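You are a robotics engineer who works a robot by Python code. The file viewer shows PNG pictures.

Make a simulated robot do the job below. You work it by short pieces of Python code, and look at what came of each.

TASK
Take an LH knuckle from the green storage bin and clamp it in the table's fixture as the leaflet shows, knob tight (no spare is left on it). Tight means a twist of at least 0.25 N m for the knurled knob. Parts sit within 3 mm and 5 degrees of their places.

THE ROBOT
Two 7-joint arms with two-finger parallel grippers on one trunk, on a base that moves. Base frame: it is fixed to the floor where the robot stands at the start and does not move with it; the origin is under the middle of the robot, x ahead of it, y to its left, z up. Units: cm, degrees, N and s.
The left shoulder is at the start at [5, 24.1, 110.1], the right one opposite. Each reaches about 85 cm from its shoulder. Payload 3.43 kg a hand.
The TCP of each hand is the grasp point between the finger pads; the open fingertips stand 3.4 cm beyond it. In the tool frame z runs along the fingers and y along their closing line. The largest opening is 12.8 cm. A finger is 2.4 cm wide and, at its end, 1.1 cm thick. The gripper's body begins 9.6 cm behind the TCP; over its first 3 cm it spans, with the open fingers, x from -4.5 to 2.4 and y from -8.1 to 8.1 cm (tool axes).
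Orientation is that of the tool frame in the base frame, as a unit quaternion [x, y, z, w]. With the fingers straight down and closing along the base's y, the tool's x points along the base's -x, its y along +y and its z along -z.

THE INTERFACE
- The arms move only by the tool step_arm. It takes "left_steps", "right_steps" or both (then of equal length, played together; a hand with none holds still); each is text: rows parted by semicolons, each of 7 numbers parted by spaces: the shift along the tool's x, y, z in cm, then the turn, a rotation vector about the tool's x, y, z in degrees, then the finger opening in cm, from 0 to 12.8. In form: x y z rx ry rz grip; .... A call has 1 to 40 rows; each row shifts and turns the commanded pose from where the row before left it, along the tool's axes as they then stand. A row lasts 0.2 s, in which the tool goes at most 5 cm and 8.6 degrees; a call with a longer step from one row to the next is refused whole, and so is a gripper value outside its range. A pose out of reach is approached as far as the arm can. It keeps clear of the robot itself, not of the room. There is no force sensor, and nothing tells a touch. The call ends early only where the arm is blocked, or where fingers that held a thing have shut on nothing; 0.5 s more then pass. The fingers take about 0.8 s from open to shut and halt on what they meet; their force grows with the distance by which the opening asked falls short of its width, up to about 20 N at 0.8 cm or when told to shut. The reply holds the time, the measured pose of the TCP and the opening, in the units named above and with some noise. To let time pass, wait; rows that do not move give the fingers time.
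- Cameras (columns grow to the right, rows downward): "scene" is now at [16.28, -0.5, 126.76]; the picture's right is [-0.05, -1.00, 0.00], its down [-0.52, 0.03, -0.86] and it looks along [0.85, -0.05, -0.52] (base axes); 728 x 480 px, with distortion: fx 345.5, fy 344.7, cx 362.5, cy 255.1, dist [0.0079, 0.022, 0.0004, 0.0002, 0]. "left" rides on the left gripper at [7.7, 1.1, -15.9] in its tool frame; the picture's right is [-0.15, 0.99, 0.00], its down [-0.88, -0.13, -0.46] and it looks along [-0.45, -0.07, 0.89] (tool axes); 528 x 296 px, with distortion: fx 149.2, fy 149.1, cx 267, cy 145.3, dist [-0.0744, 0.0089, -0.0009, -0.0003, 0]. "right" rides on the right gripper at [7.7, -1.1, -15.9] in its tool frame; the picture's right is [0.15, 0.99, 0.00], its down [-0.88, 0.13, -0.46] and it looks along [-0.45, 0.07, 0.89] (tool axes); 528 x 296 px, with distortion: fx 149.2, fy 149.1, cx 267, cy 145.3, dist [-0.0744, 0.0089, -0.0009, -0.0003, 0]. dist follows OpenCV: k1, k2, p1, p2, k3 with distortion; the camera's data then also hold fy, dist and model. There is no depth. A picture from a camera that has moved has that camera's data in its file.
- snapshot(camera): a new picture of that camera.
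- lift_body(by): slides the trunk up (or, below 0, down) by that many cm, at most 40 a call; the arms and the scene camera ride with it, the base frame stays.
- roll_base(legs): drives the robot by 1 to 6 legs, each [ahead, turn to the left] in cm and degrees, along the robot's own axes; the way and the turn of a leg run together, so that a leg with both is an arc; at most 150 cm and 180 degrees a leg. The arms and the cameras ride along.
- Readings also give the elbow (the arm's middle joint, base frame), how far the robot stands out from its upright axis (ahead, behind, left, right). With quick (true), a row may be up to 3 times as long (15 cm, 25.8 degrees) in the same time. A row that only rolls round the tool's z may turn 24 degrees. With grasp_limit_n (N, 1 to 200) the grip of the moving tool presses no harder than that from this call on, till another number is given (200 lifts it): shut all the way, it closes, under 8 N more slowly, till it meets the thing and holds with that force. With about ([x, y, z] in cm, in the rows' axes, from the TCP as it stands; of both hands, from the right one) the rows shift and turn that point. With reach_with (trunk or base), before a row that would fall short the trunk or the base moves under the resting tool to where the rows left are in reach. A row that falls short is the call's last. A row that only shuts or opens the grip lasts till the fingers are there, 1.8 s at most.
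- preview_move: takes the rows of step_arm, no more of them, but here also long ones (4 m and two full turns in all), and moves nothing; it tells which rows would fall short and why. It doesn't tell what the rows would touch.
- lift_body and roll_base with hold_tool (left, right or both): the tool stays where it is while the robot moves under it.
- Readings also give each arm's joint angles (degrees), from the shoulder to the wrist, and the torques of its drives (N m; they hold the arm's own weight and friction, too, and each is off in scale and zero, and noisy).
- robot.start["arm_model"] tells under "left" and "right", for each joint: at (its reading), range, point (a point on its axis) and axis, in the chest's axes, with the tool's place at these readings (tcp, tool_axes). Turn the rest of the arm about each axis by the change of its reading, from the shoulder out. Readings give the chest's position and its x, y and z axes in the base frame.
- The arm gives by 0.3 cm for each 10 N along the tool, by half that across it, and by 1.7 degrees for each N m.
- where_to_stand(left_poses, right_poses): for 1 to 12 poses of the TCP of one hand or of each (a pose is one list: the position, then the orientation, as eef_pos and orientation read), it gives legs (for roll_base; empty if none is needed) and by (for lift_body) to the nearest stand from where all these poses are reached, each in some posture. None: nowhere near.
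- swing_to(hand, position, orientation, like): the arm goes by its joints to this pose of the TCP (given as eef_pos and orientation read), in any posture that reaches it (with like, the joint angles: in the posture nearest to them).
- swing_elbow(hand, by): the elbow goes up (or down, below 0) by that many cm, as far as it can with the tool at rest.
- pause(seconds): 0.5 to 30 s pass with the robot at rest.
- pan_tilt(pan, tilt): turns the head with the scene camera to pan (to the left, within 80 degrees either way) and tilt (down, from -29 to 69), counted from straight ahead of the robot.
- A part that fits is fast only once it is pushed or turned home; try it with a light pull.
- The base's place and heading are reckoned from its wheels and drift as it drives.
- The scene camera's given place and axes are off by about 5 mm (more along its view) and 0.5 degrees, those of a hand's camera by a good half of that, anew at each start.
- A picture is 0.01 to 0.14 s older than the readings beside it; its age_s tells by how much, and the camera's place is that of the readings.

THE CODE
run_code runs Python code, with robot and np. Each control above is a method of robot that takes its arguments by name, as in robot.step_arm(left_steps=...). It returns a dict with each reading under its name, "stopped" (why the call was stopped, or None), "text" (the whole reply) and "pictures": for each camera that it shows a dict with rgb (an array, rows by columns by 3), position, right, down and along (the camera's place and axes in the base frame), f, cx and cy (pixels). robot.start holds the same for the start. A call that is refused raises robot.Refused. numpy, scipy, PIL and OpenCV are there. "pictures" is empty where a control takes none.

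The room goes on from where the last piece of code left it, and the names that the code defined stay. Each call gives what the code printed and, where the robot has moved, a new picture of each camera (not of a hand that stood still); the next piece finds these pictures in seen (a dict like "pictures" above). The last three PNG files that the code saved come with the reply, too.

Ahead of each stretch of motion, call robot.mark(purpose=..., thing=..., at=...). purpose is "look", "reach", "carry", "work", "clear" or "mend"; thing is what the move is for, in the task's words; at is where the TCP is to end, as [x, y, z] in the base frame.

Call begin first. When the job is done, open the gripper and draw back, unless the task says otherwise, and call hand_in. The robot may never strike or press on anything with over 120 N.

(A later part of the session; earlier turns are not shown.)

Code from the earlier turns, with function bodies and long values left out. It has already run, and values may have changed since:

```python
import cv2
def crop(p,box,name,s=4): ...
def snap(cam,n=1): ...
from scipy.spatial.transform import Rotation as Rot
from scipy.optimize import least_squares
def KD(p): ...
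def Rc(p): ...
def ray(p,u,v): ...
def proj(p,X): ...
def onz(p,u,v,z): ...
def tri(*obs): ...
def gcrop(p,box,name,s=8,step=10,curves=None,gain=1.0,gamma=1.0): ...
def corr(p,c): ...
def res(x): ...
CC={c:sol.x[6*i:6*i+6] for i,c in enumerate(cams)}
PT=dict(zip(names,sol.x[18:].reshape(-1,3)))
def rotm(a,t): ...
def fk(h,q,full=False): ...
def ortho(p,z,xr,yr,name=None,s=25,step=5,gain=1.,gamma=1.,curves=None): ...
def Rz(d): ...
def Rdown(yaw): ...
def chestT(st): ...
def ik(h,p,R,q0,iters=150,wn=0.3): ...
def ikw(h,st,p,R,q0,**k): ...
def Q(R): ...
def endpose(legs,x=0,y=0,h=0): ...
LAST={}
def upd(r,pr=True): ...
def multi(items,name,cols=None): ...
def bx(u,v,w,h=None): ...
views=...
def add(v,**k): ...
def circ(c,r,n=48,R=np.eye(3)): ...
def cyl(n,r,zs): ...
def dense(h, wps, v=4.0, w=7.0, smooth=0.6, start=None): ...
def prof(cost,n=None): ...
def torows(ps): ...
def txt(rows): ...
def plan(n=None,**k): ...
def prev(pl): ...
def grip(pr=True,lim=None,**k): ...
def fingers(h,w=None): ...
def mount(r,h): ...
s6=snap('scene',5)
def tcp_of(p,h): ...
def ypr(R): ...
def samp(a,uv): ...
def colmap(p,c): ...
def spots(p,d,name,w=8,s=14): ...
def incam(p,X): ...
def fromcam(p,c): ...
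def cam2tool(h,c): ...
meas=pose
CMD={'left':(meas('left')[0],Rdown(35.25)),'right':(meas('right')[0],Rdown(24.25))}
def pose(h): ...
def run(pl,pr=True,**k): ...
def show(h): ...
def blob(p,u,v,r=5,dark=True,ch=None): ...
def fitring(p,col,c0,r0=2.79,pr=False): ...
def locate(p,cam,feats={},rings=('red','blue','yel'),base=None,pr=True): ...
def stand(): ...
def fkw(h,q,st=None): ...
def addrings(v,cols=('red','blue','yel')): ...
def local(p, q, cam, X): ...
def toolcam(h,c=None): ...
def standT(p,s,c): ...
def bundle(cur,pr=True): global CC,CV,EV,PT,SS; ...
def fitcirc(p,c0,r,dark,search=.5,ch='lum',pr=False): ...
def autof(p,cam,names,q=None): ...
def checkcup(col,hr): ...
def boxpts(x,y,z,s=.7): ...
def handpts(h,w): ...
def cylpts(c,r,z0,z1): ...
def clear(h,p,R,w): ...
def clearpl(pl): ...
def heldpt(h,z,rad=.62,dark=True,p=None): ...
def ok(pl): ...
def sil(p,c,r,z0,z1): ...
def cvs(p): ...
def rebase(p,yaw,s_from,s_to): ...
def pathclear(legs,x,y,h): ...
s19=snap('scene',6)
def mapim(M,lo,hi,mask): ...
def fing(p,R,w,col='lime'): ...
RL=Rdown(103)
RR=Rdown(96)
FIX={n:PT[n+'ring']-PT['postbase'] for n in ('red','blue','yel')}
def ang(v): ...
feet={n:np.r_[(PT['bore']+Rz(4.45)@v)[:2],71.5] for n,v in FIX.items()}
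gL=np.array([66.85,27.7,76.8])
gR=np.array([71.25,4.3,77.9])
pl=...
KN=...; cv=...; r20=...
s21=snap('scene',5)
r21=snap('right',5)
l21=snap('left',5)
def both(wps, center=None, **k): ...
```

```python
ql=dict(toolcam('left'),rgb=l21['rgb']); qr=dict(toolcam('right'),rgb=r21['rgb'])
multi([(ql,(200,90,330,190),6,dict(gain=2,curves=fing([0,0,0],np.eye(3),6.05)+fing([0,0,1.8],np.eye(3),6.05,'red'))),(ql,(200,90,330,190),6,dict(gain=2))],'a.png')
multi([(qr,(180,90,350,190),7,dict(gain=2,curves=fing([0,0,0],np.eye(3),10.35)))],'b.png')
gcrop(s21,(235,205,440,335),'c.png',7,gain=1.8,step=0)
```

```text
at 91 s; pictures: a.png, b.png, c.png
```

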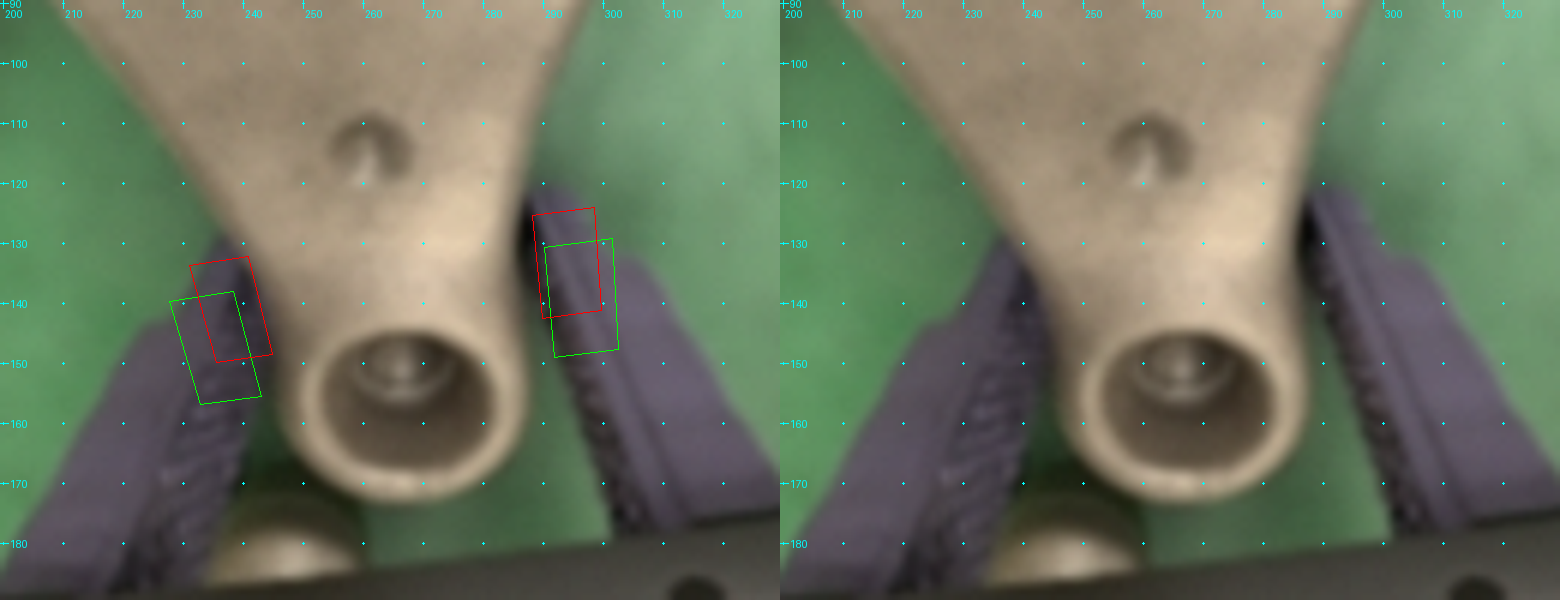

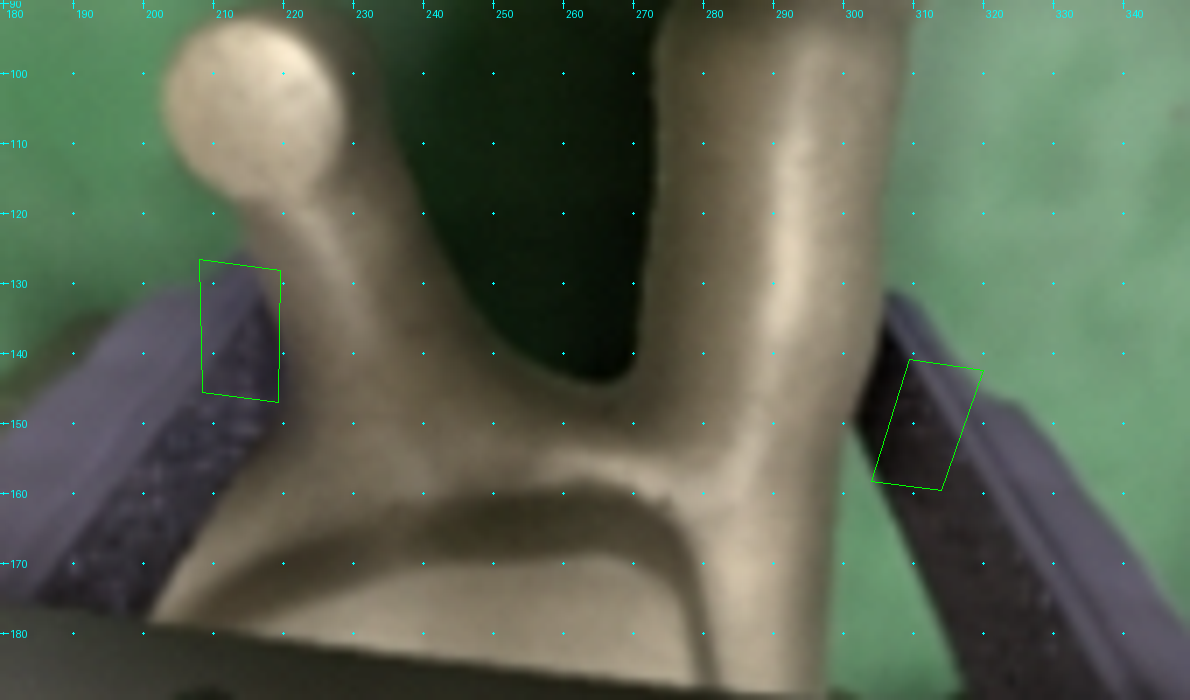

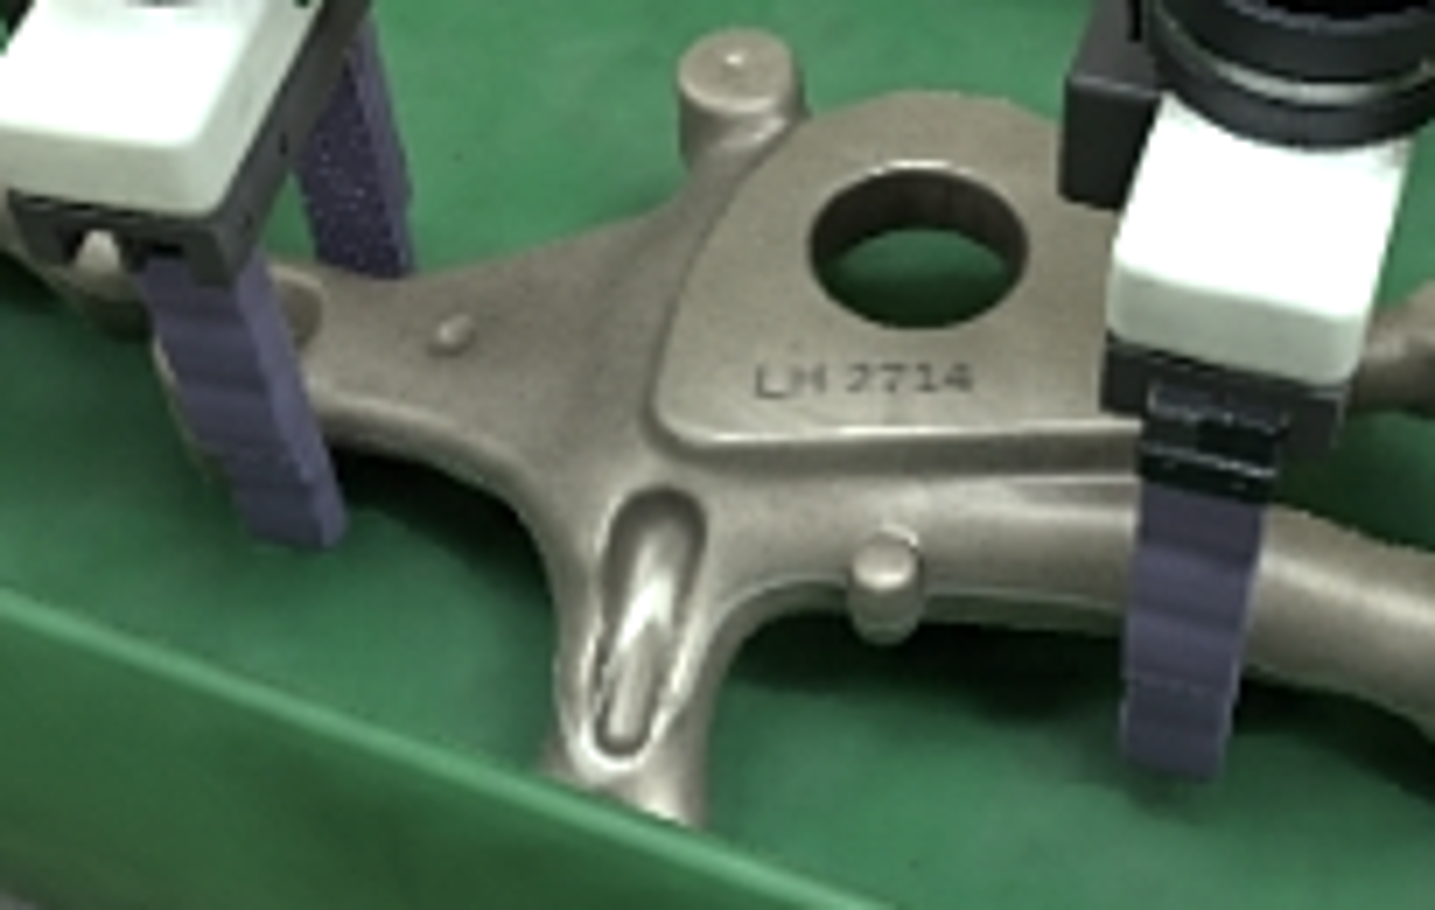

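```python
robot.mark(purpose="carry",thing="LH knuckle",at=[67.5,-50,93.8])
r=run(both([([0,0,3],[0,0,0])],v=1))
s22=snap('scene',5); r22=snap('right',5); l22=snap('left',5)
multi([(l21,(110,0,400,180),2,dict(gain=1.4,step=20)),(l22,(110,0,400,180),2,dict(gain=1.4,step=20)),(r21,(130,30,420,210),2,dict(gain=1.4,step=20)),(r22,(130,30,420,210),2,dict(gain=1.4,step=20))],'a.png',2)
gcrop(dict(CV['s19'],rgb=s22['rgb']),(235,175,480,335),'c.png',5,gain=1.5,curves=[PT[n]+[0,0,3] for n in KN]+[circ(PT['bore']+[0,0,3],2.58)],step=0)
def track(a,b,u,v,w=12,s=8):
    A=cv2.GaussianBlur(a['rgb'][...,0].astype(np.float32),(0,0),.7); B=cv2.GaussianBlur(b['rgb'][...,0].astype(np.float32),(0,0),.7)
    m=cv2.matchTemplate(B[v-w-s:v+w+s+1,u-w-s:u+w+s+1],A[v-w:v+w+1,u-w:u+w+1],cv2.TM_CCOEFF_NORMED); j,i=np.unravel_index(m.argmax(),m.shape)
    if min(i,j)==0 or max(i,j)==2*s: return None
    f=lambda a,b,c:(a-c)/(2*(a-2*b+c)); return np.round([i-s+f(*m[j,i-1:i+2]),j-s+f(*m[j-1:j+2,i]),m.max()],2)
def slip(l,r_,l0=None,r0=None):
    print('slip L',[track(l0 or l21,l,*p) for p in ((267,156,14),(146,67,22),(365,26,14))],'R',[track(r0 or r21,r_,*p) for p in ((216,104,15),(297,70,20),(262,150,16))])
slip(l22,r22)
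def wrench(h,t0):
    q=LAST[h+'_joint angles']; P,T,pts,axs=fk(h,q,True); J=np.r_[np.cross(axs,P-pts).T/100,axs.T]; Rb=Rz(stand()[2])
    W=1/np.array([.5,.5,.25,.3,.08,.08,.04]); w=np.linalg.lstsq(J.T*W[:,None],(np.array(LAST[h+'_joint torques'])-t0)*W,rcond=None)[0]
    return np.r_[Rb@w[:3],Rb@w[3:]].round(2)
print(wrench('left',[17.38,0.22,4.84,-0.83,0,0,0]),wrench('right',[14.61,0.12,6.58,-0.32,0,0,0]))
```

```text
left t 92.3 cmd [67.02 27.84 79.8 ] [103.   0.   0.] off [ 0.12  0.32 -0.69] [0.66 0.62 0.15] w 5.4 chestz 110.2 
   q [102.3, 23.7, -125.4, 75.9, -70.5, 65.0, -53.2] tq [22.52, -2.47, 9.69, 0.0, 1.51, -0.68, 0.06]
right t 92.3 cmd [71.44  4.42 80.9 ] [96.  0.  0.] off [-0.01 -0.24 -0.41] [-1.12  0.96  0.96] w 10.29 chestz 110.2 
   q [90.0, 16.7, -101.2, 79.6, 92.7, -80.2, -13.7] tq [23.45, -1.49, 14.6, -1.05, -0.15, 1.82, 0.59]
slip L [None, array([ 5.55, -5.27,  0.95]), array([ 0.28, -6.85,  0.98])] R [array([ 2.01, -0.21,  0.99]), array([0.43, 0.86, 0.98]), array([ 0.14, -0.96,  0.99])]
[ 0.09 -6.5  11.2  -0.25  0.04  0.06] [ 0.4   6.87 18.28  0.26 -0.42 -0.59]
at 92 s; pictures: scene, right, left, a.png, c.png
```

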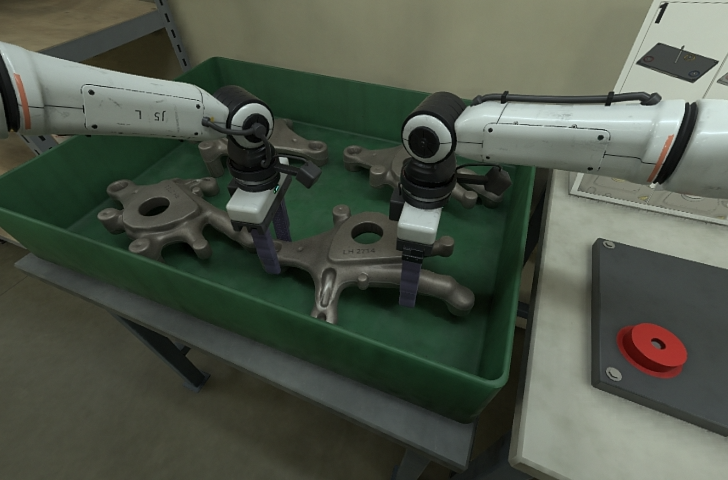

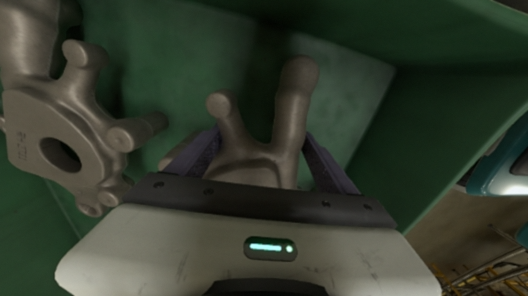

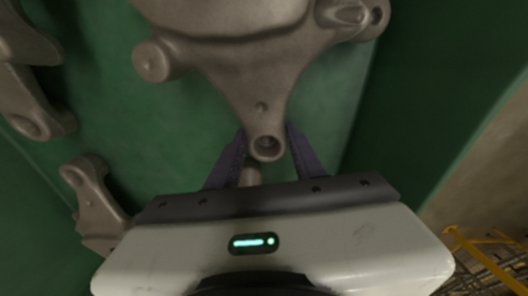

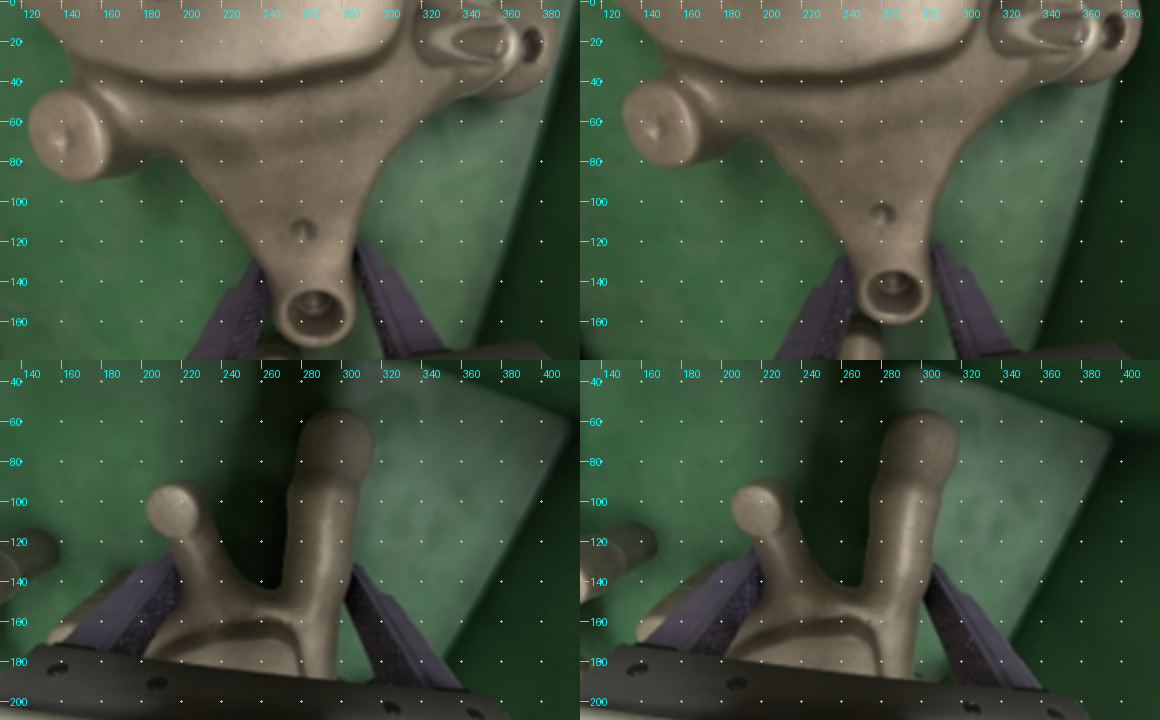

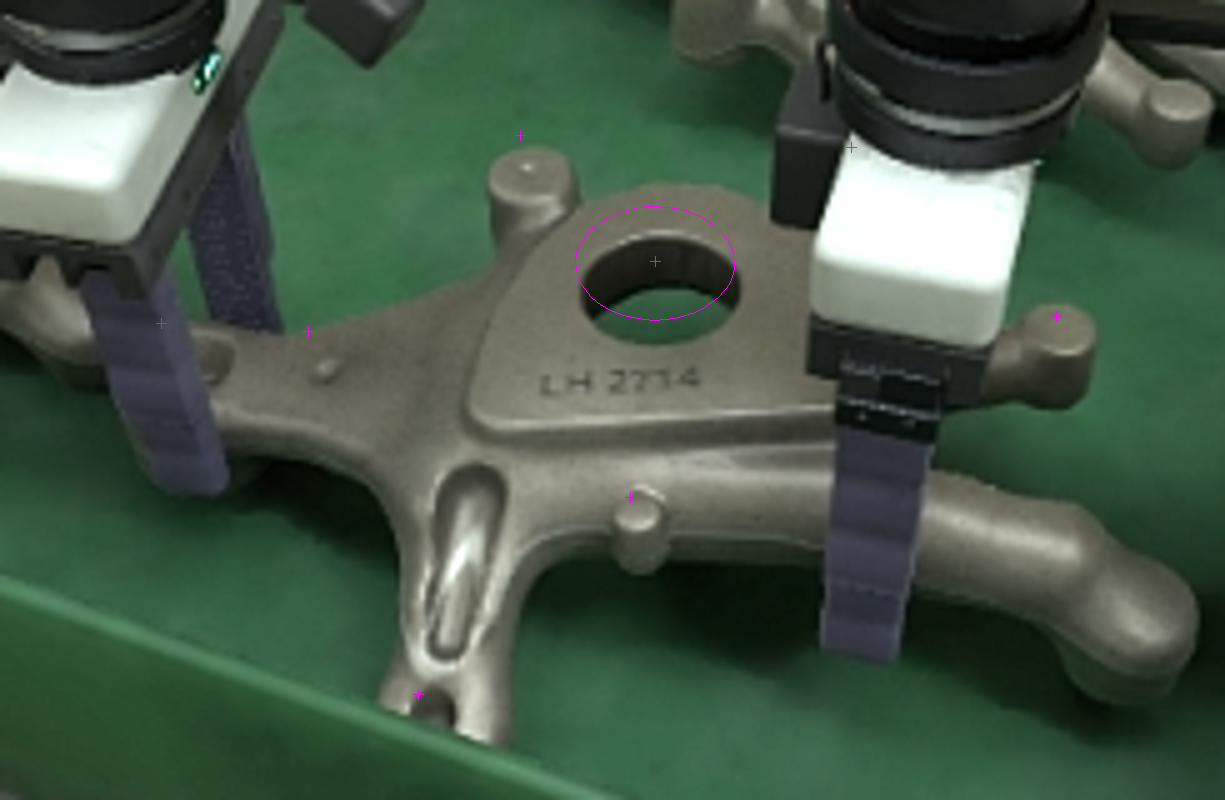

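```python
r=upd(robot.pause(seconds=1),False); show('left'); show('right')
s23=snap('scene',5); r23=snap('right',5); l23=snap('left',5); slip(l23,r23,l22,r22)
print(wrench('left',[17.38,0.22,4.84,-0.83,0,0,0]),wrench('right',[14.61,0.12,6.58,-0.32,0,0,0]))
multi([(l21,(115,0,400,180),5,dict(gain=1.5)),(l23,(115,0,400,180),5,dict(gain=1.5))],'a.png',1)
gcrop(s23,(235,195,400,335),'c.png',8,gain=1.8)
```

```text
left t 93.3 cmd [67.02 27.84 79.8 ] [103.   0.   0.] off [ 0.11  0.37 -0.73] [0.65 0.63 0.16] w 5.4 chestz 110.2 
   q [102.2, 23.7, -125.5, 75.9, -70.5, 65.0, -53.2] tq [22.66, -3.06, 9.94, -0.44, 1.54, -0.52, 0.1]
right t 93.3 cmd [71.44  4.42 80.9 ] [96.  0.  0.] off [-0.   -0.24 -0.45] [-1.07  0.95  0.98] w 10.29 chestz 110.2 
   q [90.0, 16.8, -101.2, 79.7, 92.6, -80.0, -13.7] tq [23.36, -1.68, 14.57, -1.33, -0.06, 1.68, 0.57]
slip L [array([-0.01, -0.02,  1.  ]), array([-0.08,  0.1 ,  1.  ]), array([-0.03, -0.06,  1.  ])] R [array([-0.07,  0.03,  1.  ]), array([-0.  , -0.03,  1.  ]), array([ 0.03, -0.05,  1.  ])]
[ 4.26 -6.93 11.25 -0.11  1.16  0.12] [ 1.82  8.64 18.21 -0.3   0.03 -0.57]
at 93 s; pictures: scene, a.png, c.png
```

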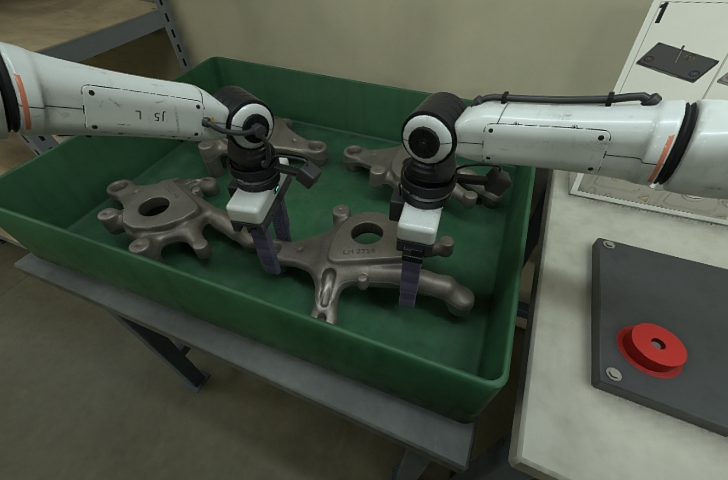

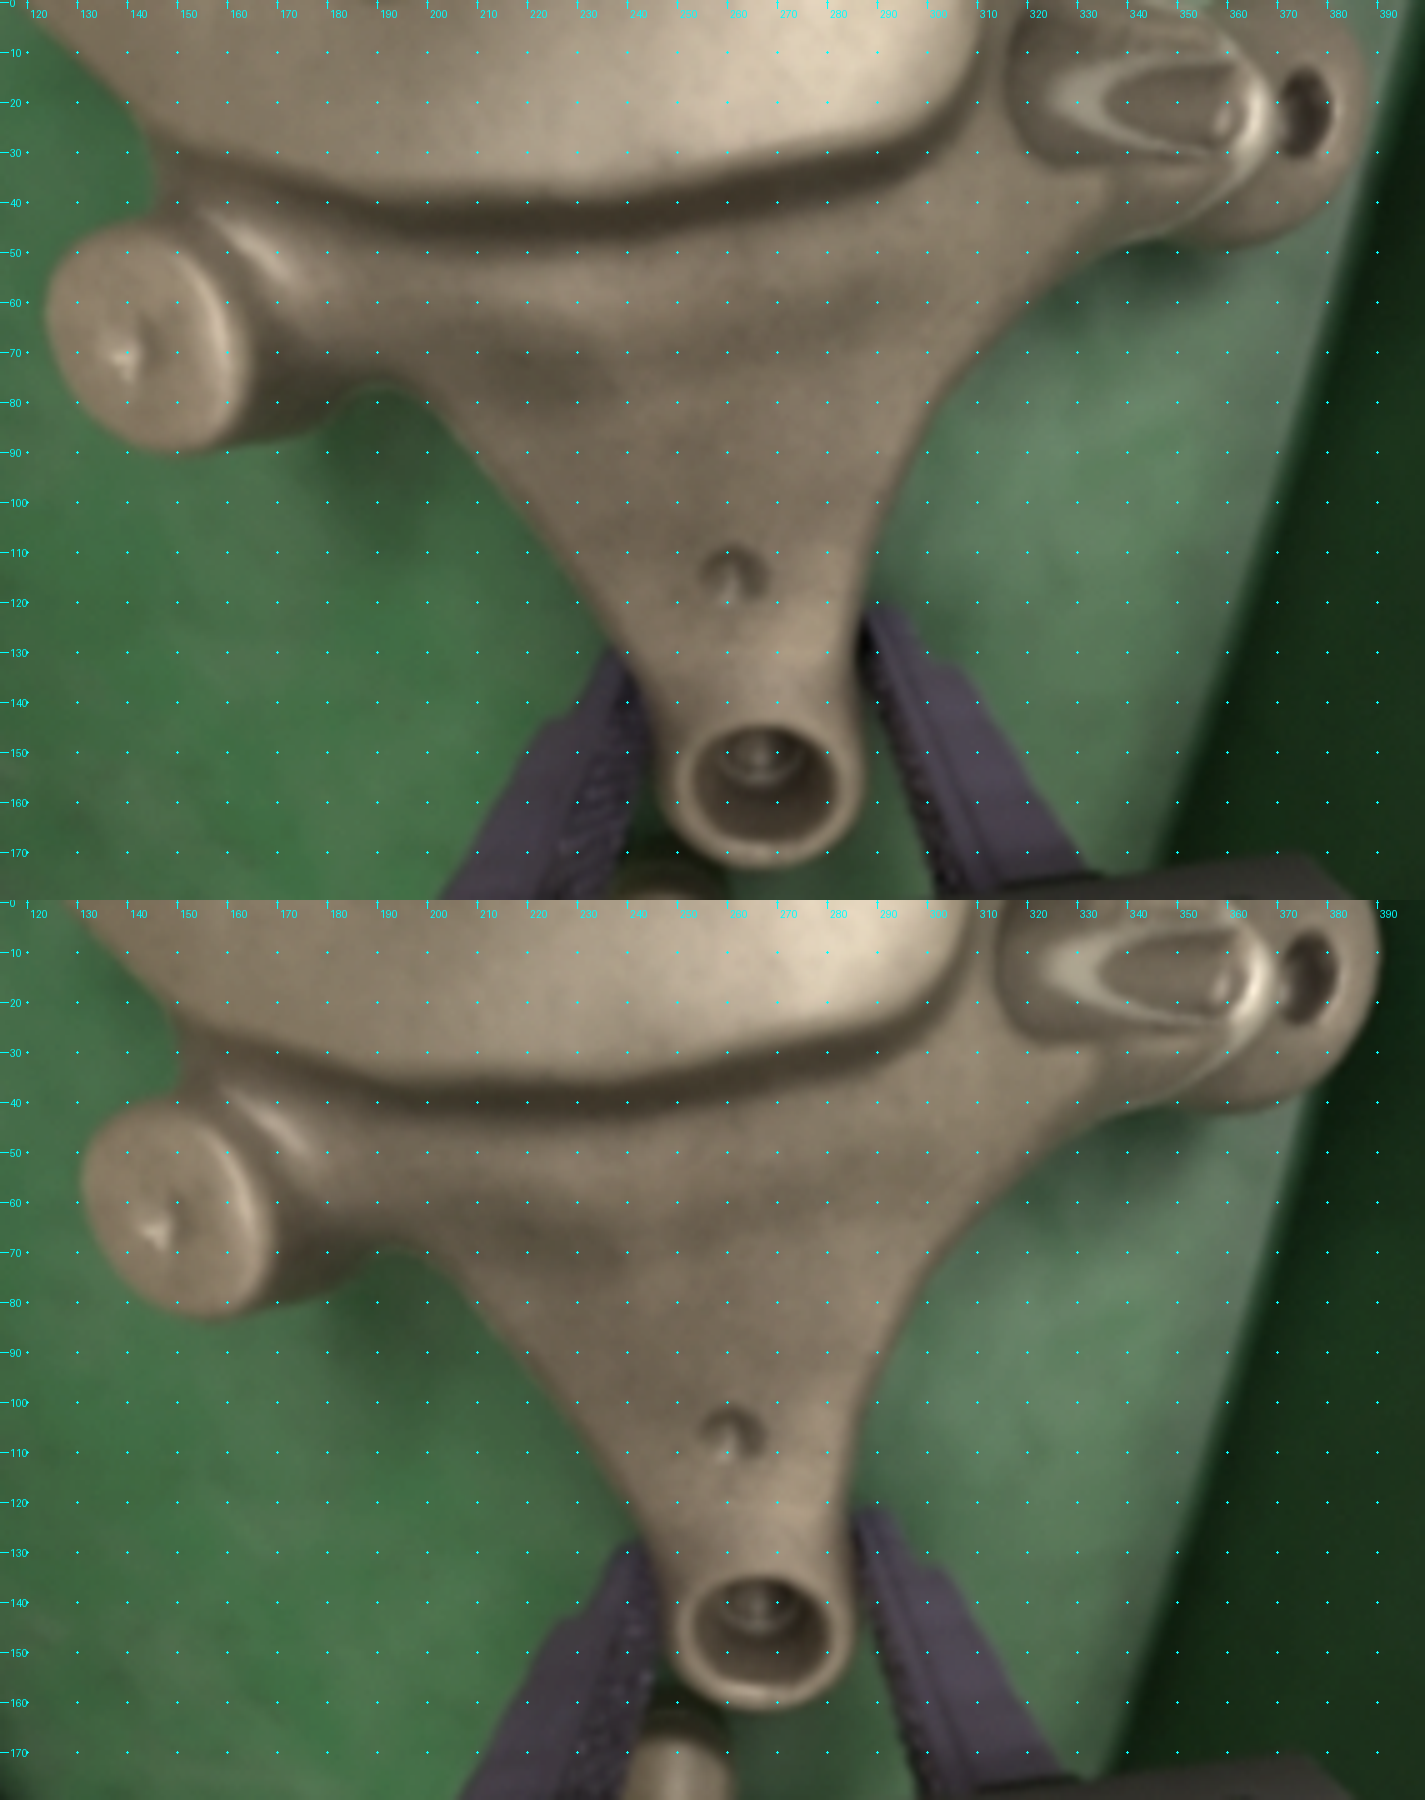

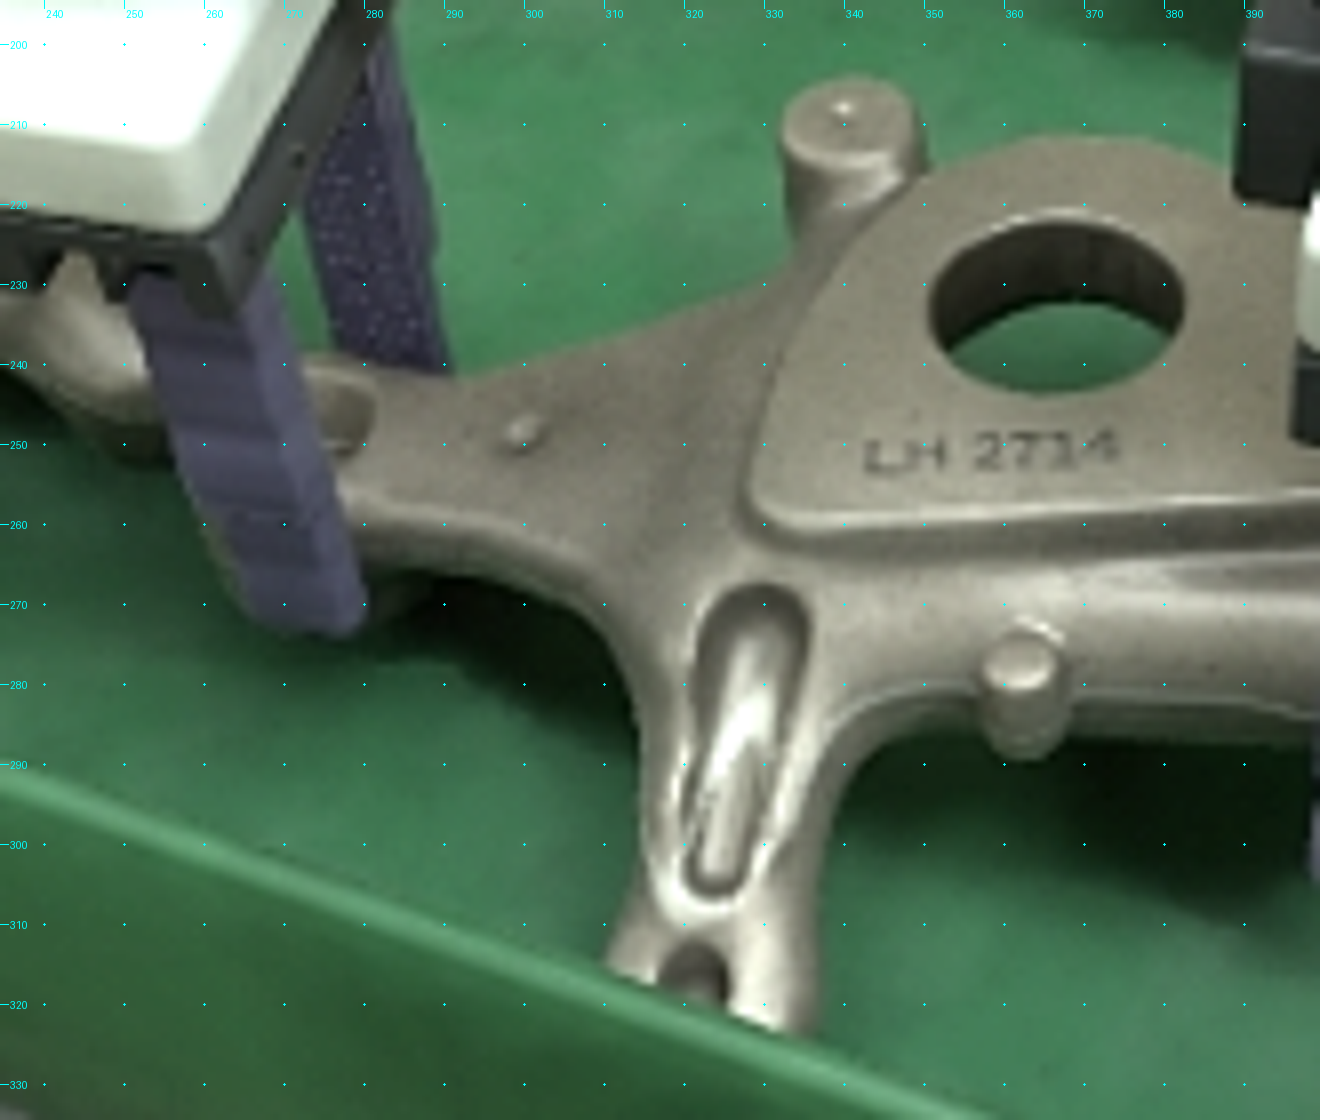

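```python
views.update(l21=(l21,'left',4),r21=(r21,'right',4))
add('l21',ringend=(267.5,156.2),boss2=(143,66.5,1),fhole=(375.7,22,1),pimple=(261,114.6,.6)); add('r21',boss3=(215.6,105.3))
bundle(4,pr=KN)
K0={n:PT[n]-PT['bore'] for n in KN}; B0=PT['bore'].copy()
for n,v in FIX.items(): K0['foot'+n]=np.r_[(Rz(4.42)@v)[:2],72.5-B0[2]]
def kpose(obsl,x0=None,pr=True):
    # obsl: (view, {name:uv}, prior sigmas or None)
    free=[i for i,o in enumerate(obsl) if o[2] is not None]
    def res(x):
        R=Rot.from_rotvec(x[3:6],degrees=True).as_matrix(); out=[]
        for i,(p,d,sg) in enumerate(obsl):
            if sg is not None: e=x[6+6*free.index(i):12+6*free.index(i)]; p=corr(p,e)
            for n,uv in d.items():
                X=x[:3]+R@K0[n] if n in K0 else PT[n]; out+=list((proj(p,X)[0]-uv[:2])/(uv[2] if len(uv)>2 else .3))
        for j,i in enumerate(free): out+=list(x[6+6*j:12+6*j]/obsl[i][2])
        return np.array(out)
    s=least_squares(res,np.r_[np.r_[B0,0,0,0] if x0 is None else x0,np.zeros(6*len(free))],loss='soft_l1',f_scale=2)
    if pr: print('pose',s.x[:6],'sd',np.sqrt(np.diag(np.linalg.inv(s.jac.T@s.jac)))[:6],'\nres',s.fun.round(1))
    return s.x[:3],Rot.from_rotvec(s.x[3:6],degrees=True).as_matrix(),[corr(obsl[i][0],s.x[6+6*j:12+6*j]) for j,i in enumerate(free)]
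def camv(p,cam,st=4): return standT(corr(p,CC[cam]),SS[st],(70,-45))
HS=np.array([.15,.15,.12,.15,.15,.15])
kb,kR,(Lq,Rq)=kpose([(CV['s19'],dict(bore=(366.6,232.7),boss2=(340.4,209.7),nub=(362,277.2),pimple=(299.8,248.4),boss3=(446.7,241.2,.6)),None),
 (camv(l23,'left'),dict(ringend=(266.8,145.8),boss2=(148.7,60.8,1),fhole=(376.3,15,1),pimple=(261,106.3,.6)),HS),(camv(r23,'right'),dict(boss3=(217.55,105.1)),HS)])
print({n:(kb+kR@K0[n]-B0-K0[n]).round(2) for n in K0})
print('ring in tool before',cam2tool('left',incam(CV['l21'],PT['ringend'])),'now',cam2tool('left',incam(Lq,kb+kR@K0['ringend'])))
print('parting line at ring',[ (z,np.linalg.norm((onz(CV['s19'],266,268,z)-PT['ringend'])[:2]).round(2)) for z in (74,74.5,75,75.5)])
```

```text
cost 105.16906886550342 366 
 {'scene': array([ 0.008,  0.062, -0.316,  0.018, -0.05 ,  0.536]), 'right': array([ 0.256, -0.139,  0.322,  0.137,  0.231, -0.179]), 'left': array([ 0.27 , -0.163,  0.057, -0.096, -0.227,  0.16 ])} 
 {0: array([-1.216, -0.432,  0.014, -0.033, -0.024,  0.131]), 1: array([-0.783, -0.303,  0.079,  0.006,  0.101,  0.622]), 2: array([-0.684, -0.72 ,  0.047,  0.035,  0.133, -0.024]), 3: array([-0.774, -1.012, -0.042, -0.068, -0.038, -1.041]), 4: array([ 0.   ,  0.   , -0.   , -0.127,  0.293,  0.   ])}
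bore [72.443 13.308 81.024] [0.095 0.101 0.2  ] []
boss1 [80.858  9.396 80.388] [0.111 0.106 0.202] []
boss2 [76.546 20.19  80.761] [0.108 0.109 0.204] []
boss3 [76.611  0.785 79.523] [0.095 0.098 0.201] []
ringend [66.612 29.45  77.024] [0.103 0.124 0.218] [('s0', [-0.1, 0.6])]
nub [64.404 10.702 79.48 ] [0.086 0.097 0.201] []
fhole [57.551 14.735 75.905] [0.093 0.11  0.216] [('l21', [-0.6, -0.5])]
pimple [67.684 24.079 77.825] [0.107 0.114 0.219] []
pose [72.726 13.248 82.466 -3.703  1.957 -0.256] sd [0.082 0.044 0.107 0.316 0.404 0.19 ] 
res [-0.3 -1.1  0.4  0.1 -0.1  0.6  0.6  0.1 -1.  -0.5  0.1  0.6  0.9 -0.1 -0.  -0.4 -0.5 -0.5  0.1 -0.1  0.5  0.3  0.1 -0.3  0.3  0.   0.6 -0.4  0.1
  0.1  0.1  0.1]
{'bore': array([ 0.28, -0.06,  1.44]), 'boss1': array([ 0.24, -0.14,  1.41]), 'boss2': array([ 0.3 , -0.11,  0.86]), 'boss3': array([ 0.19, -0.15,  2.11]), 'ringend': array([ 0.2 , -0.32,  0.61]), 'nub': array([ 0.23, -0.11,  1.89]), 'fhole': array([ 0.12, -0.31,  1.87]), 'pimple': array([ 0.21, -0.26,  0.92]), 'footred': array([ 0.05, -0.61,  0.62]), 'footblue': array([-0.07, -0.56,  2.69]), 'footyel': array([-0.03, -0.65,  1.43])}
ring in tool before [-1.618 -0.008 -0.297] now [-0.963 -0.003  1.21 ]
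parting line at ring [(74, np.float64(2.06)), (74.5, np.float64(2.3)), (75, np.float64(2.59)), (75.5, np.float64(2.91))]
at 93 s; pictures: none, as the robot has not moved
```

```python
multi([(r21,(185,45,335,190),5,dict(gain=2)),(r23,(185,45,335,190),5,dict(gain=2))],'a.png')
for p in (r20,r21,r23):
    q=dict(toolcam('right'),rgb=p['rgb']); c=onz(q,216,105,-1.6); print(fitcirc(q,c,1.15,False,pr=True))
print([track(r21,r23,*p) for p in ((272,166,9),(222,168,9),(248,162,9),(265,143,8),(297,60,10),(300,92,10),(214,96,8),(205,106,8))])
print('boss3 in tool before',cam2tool('right',incam(CV['r21'],PT['boss3'])),'now',cam2tool('right',incam(Rq,kb+kR@K0['boss3'])))
multi([(r21,(0,20,170,230),4,dict(gain=2.2,step=0)),(l21,(0,20,130,280),4,dict(gain=2.4,step=0))],'b.png')
multi([(s6,(0,165,110,235),9,dict(gain=1.8,step=0)),(s19,(205,105,340,175),9,dict(gain=1.8,step=0))],'c.png',1)
```

```text
35 [0.092 0.027 0.416] 0.16573840481981136
(np.float64(216.07382173198388), np.float64(106.87636450955964))
35 [-0.069  0.074  0.329] 0.21269158262778223
(np.float64(215.65817812769174), np.float64(105.83215439596195))
36 [-0.045  0.022 -0.079] 0.19237000621116687
(np.float64(217.81204737519025), np.float64(105.54946410929846))
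[array([-0.69, -1.25,  0.99]), array([ 0.96, -3.01,  0.99]), array([-0.73, -1.62,  0.96]), array([ 0.84, -1.08,  0.99]), array([0.42, 1.66, 0.98]), array([0.32, 0.32, 0.98]), array([ 1.71, -0.  ,  1.  ]), array([ 2.65, -0.22,  1.  ])]
boss3 in tool before [ 4.169 -5.06  -1.857] now [ 4.116 -4.995 -1.461]
at 93 s; pictures: a.png, b.png, c.png
```

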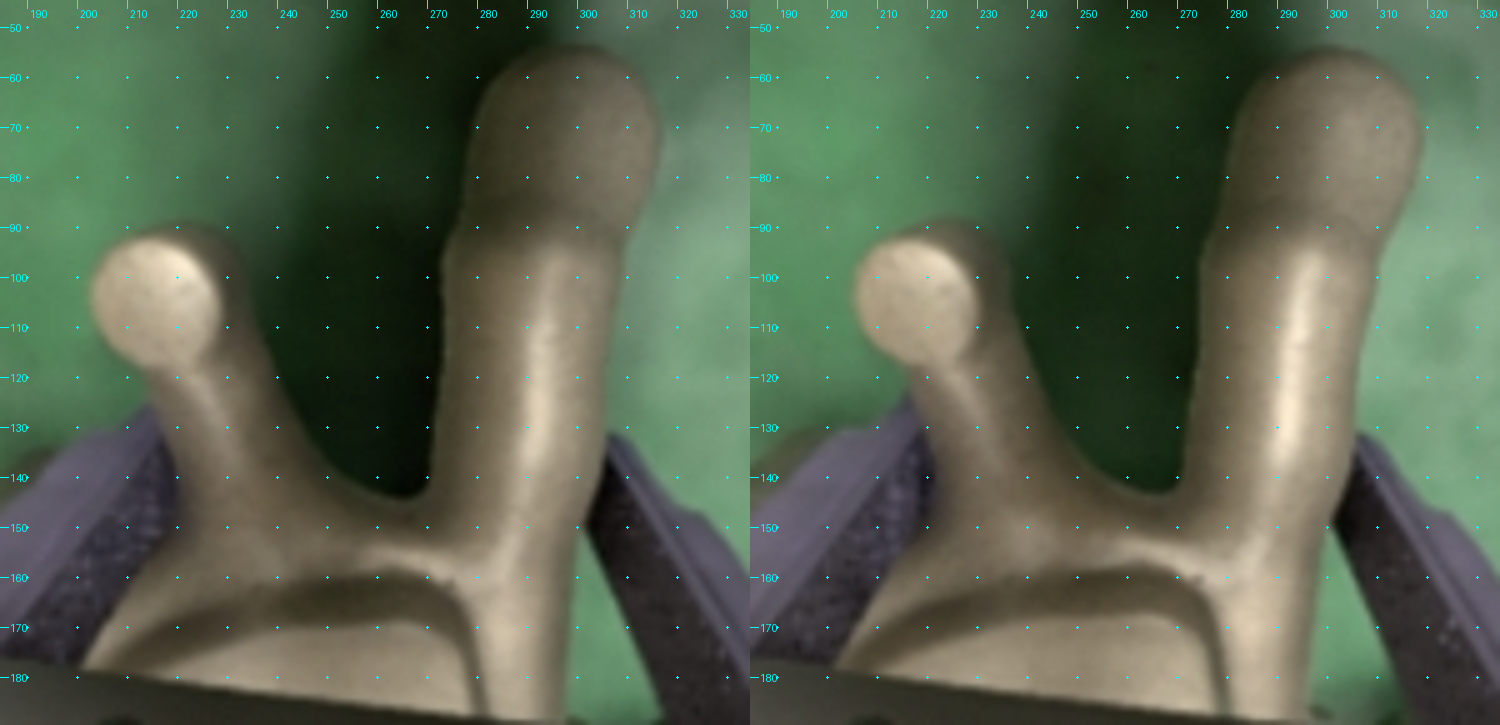

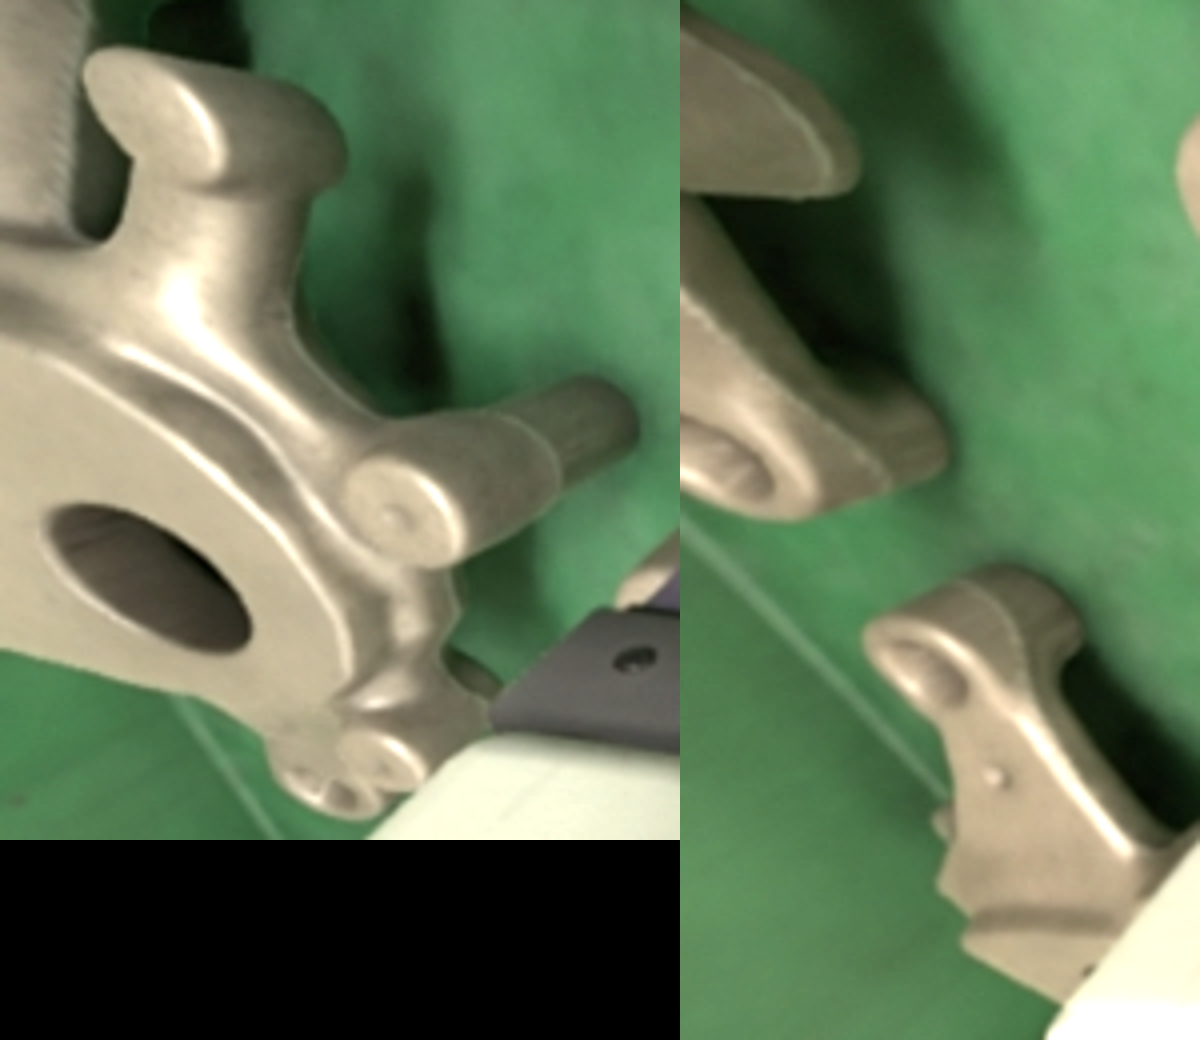

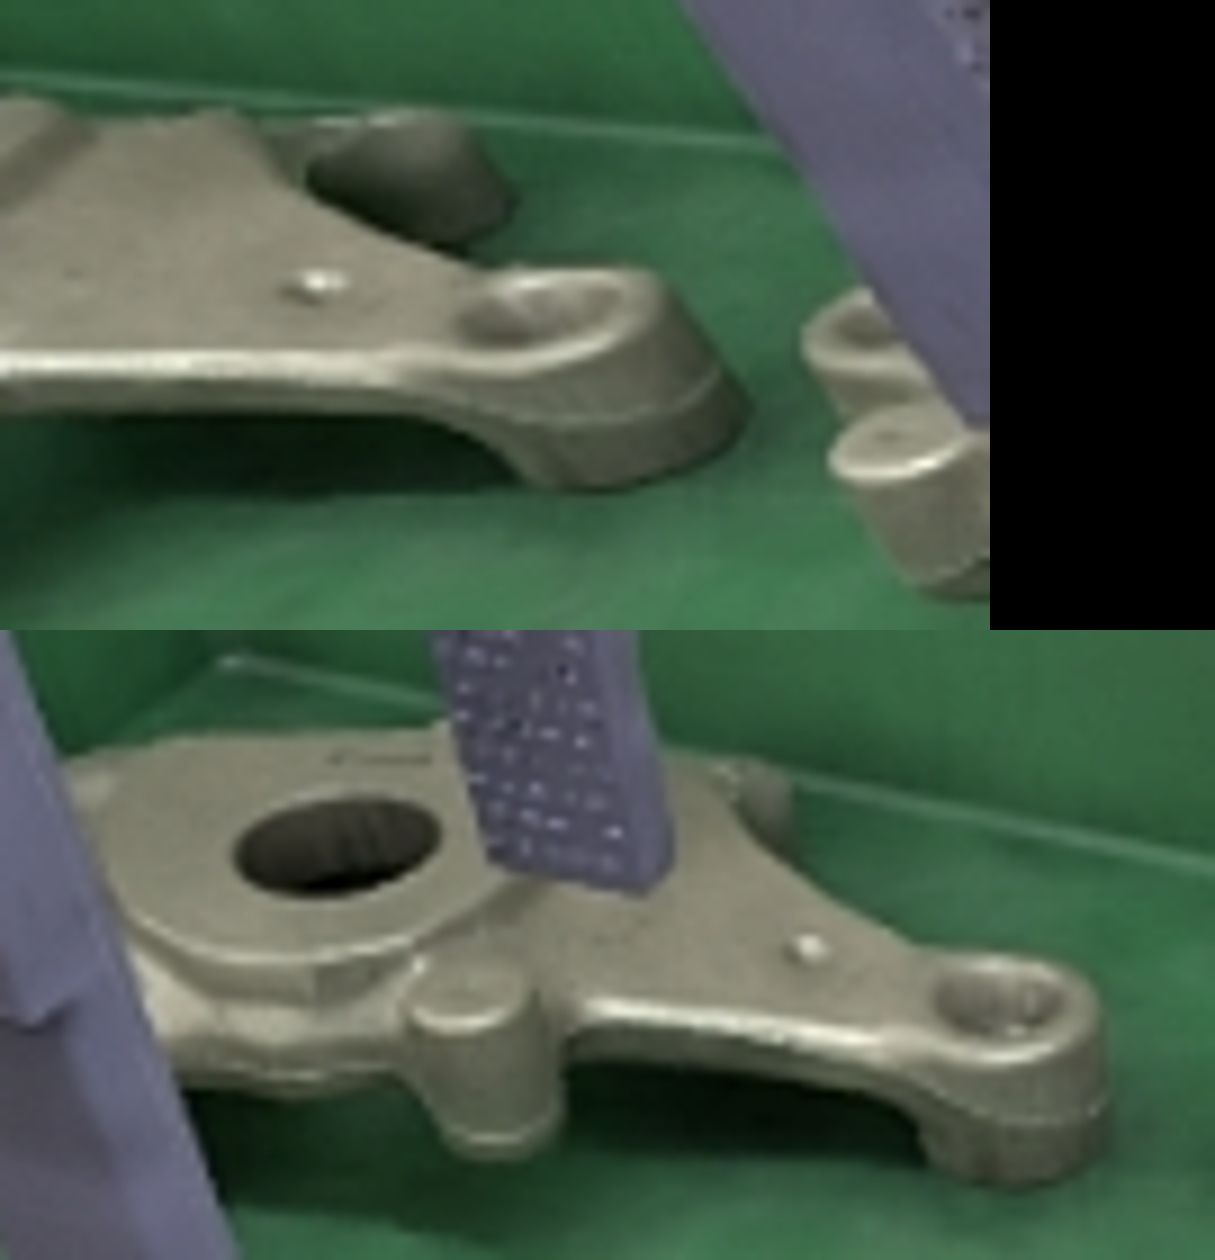

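```python
robot.mark(purpose="mend",thing="LH knuckle",at=[66.6,29.6,76.5])
pL,RL=pose('left'); pR,RR=pose('right')
r=run(plan(left=[(pL-[0,0,1.55],None,0)],right=[(pR-[0,0,2.65],None,0)],v=.9))
print(wrench('left',[17.38,0.22,4.84,-0.83,0,0,0]),wrench('right',[14.61,0.12,6.58,-0.32,0,0,0]))
r=grip(left=8,right=12.8)
s24=snap('scene',5); r24=snap('right',5); l24=snap('left',5)
print([track(s21,s24,*p) for p in ((366,239,18),(340,214,10),(361,286,8),(299,252,6),(443,250,7))])
slip(l24,r24,l23,r23)
multi([(camv(l24,'left'),(115,0,400,180),4,dict(gain=1.5,curves=[PT[n] for n in KN])),(camv(r24,'right'),(115,30,400,190),4,dict(gain=1.8,curves=[PT[n] for n in KN]))],'a.png',1)
```

```text
left t 94.7 cmd [67.02 27.84 78.25] [103.   0.   0.] off [0.16 0.44 0.24] [ 0.71 -0.29  0.02] w 5.34 chestz 110.19 
   q [101.5, 23.8, -125.5, 75.8, -71.3, 63.7, -53.3] tq [14.81, -4.19, 6.96, 2.12, 1.93, -1.23, 0.14]
right t 94.7 cmd [71.44  4.42 78.25] [96.  0.  0.] off [-0.03 -0.34  0.3 ] [-0.71 -0.52  0.89] w 10.29 chestz 110.19 
   q [89.3, 16.6, -103.5, 80.0, 91.2, -77.1, -13.0] tq [17.08, -3.01, 11.15, -1.25, 0.08, 2.97, 0.56]
[ 2.04 -9.79 -4.42 -0.06  0.19  0.14] [ 3.15 13.18  1.8  -0.14  0.4  -0.57]
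left t 95.5 cmd [67.02 27.84 78.25] [103.   0.   0.] off [ 0.06 -0.25 -0.07] [ 0.14 -0.02 -0.04] w 8.04 chestz 110.14 
   q [101.2, 23.5, -125.3, 75.9, -70.9, 63.6, -53.1] tq [16.78, 0.34, 4.95, -1.26, 0.11, 0.08, -0.06]
right t 95.5 cmd [71.44  4.42 78.25] [96.  0.  0.] off [-0.03  0.12 -0.03] [ 0.24 -0.1  -0.04] w 12.82 chestz 110.14 
   q [88.7, 16.4, -103.2, 79.3, 91.2, -76.2, -12.4] tq [14.45, 0.25, 6.45, -0.27, -0.06, -0.03, 0.07]
[array([ 2.39, -1.21,  0.99]), array([ 2.2 , -1.17,  0.99]), array([ 2.45, -1.  ,  0.99]), array([ 2.23, -0.82,  0.96]), array([ 2.59, -1.15,  0.98])]
slip L [array([-0.83,  4.28,  0.98]), array([2.84, 3.29, 0.99]), None] R [array([ 0.02, -4.76,  0.99]), array([ 0.27, -4.25,  0.98]), array([ 1.13, -4.04,  0.99])]
at 96 s; pictures: scene, right, left, a.png
```

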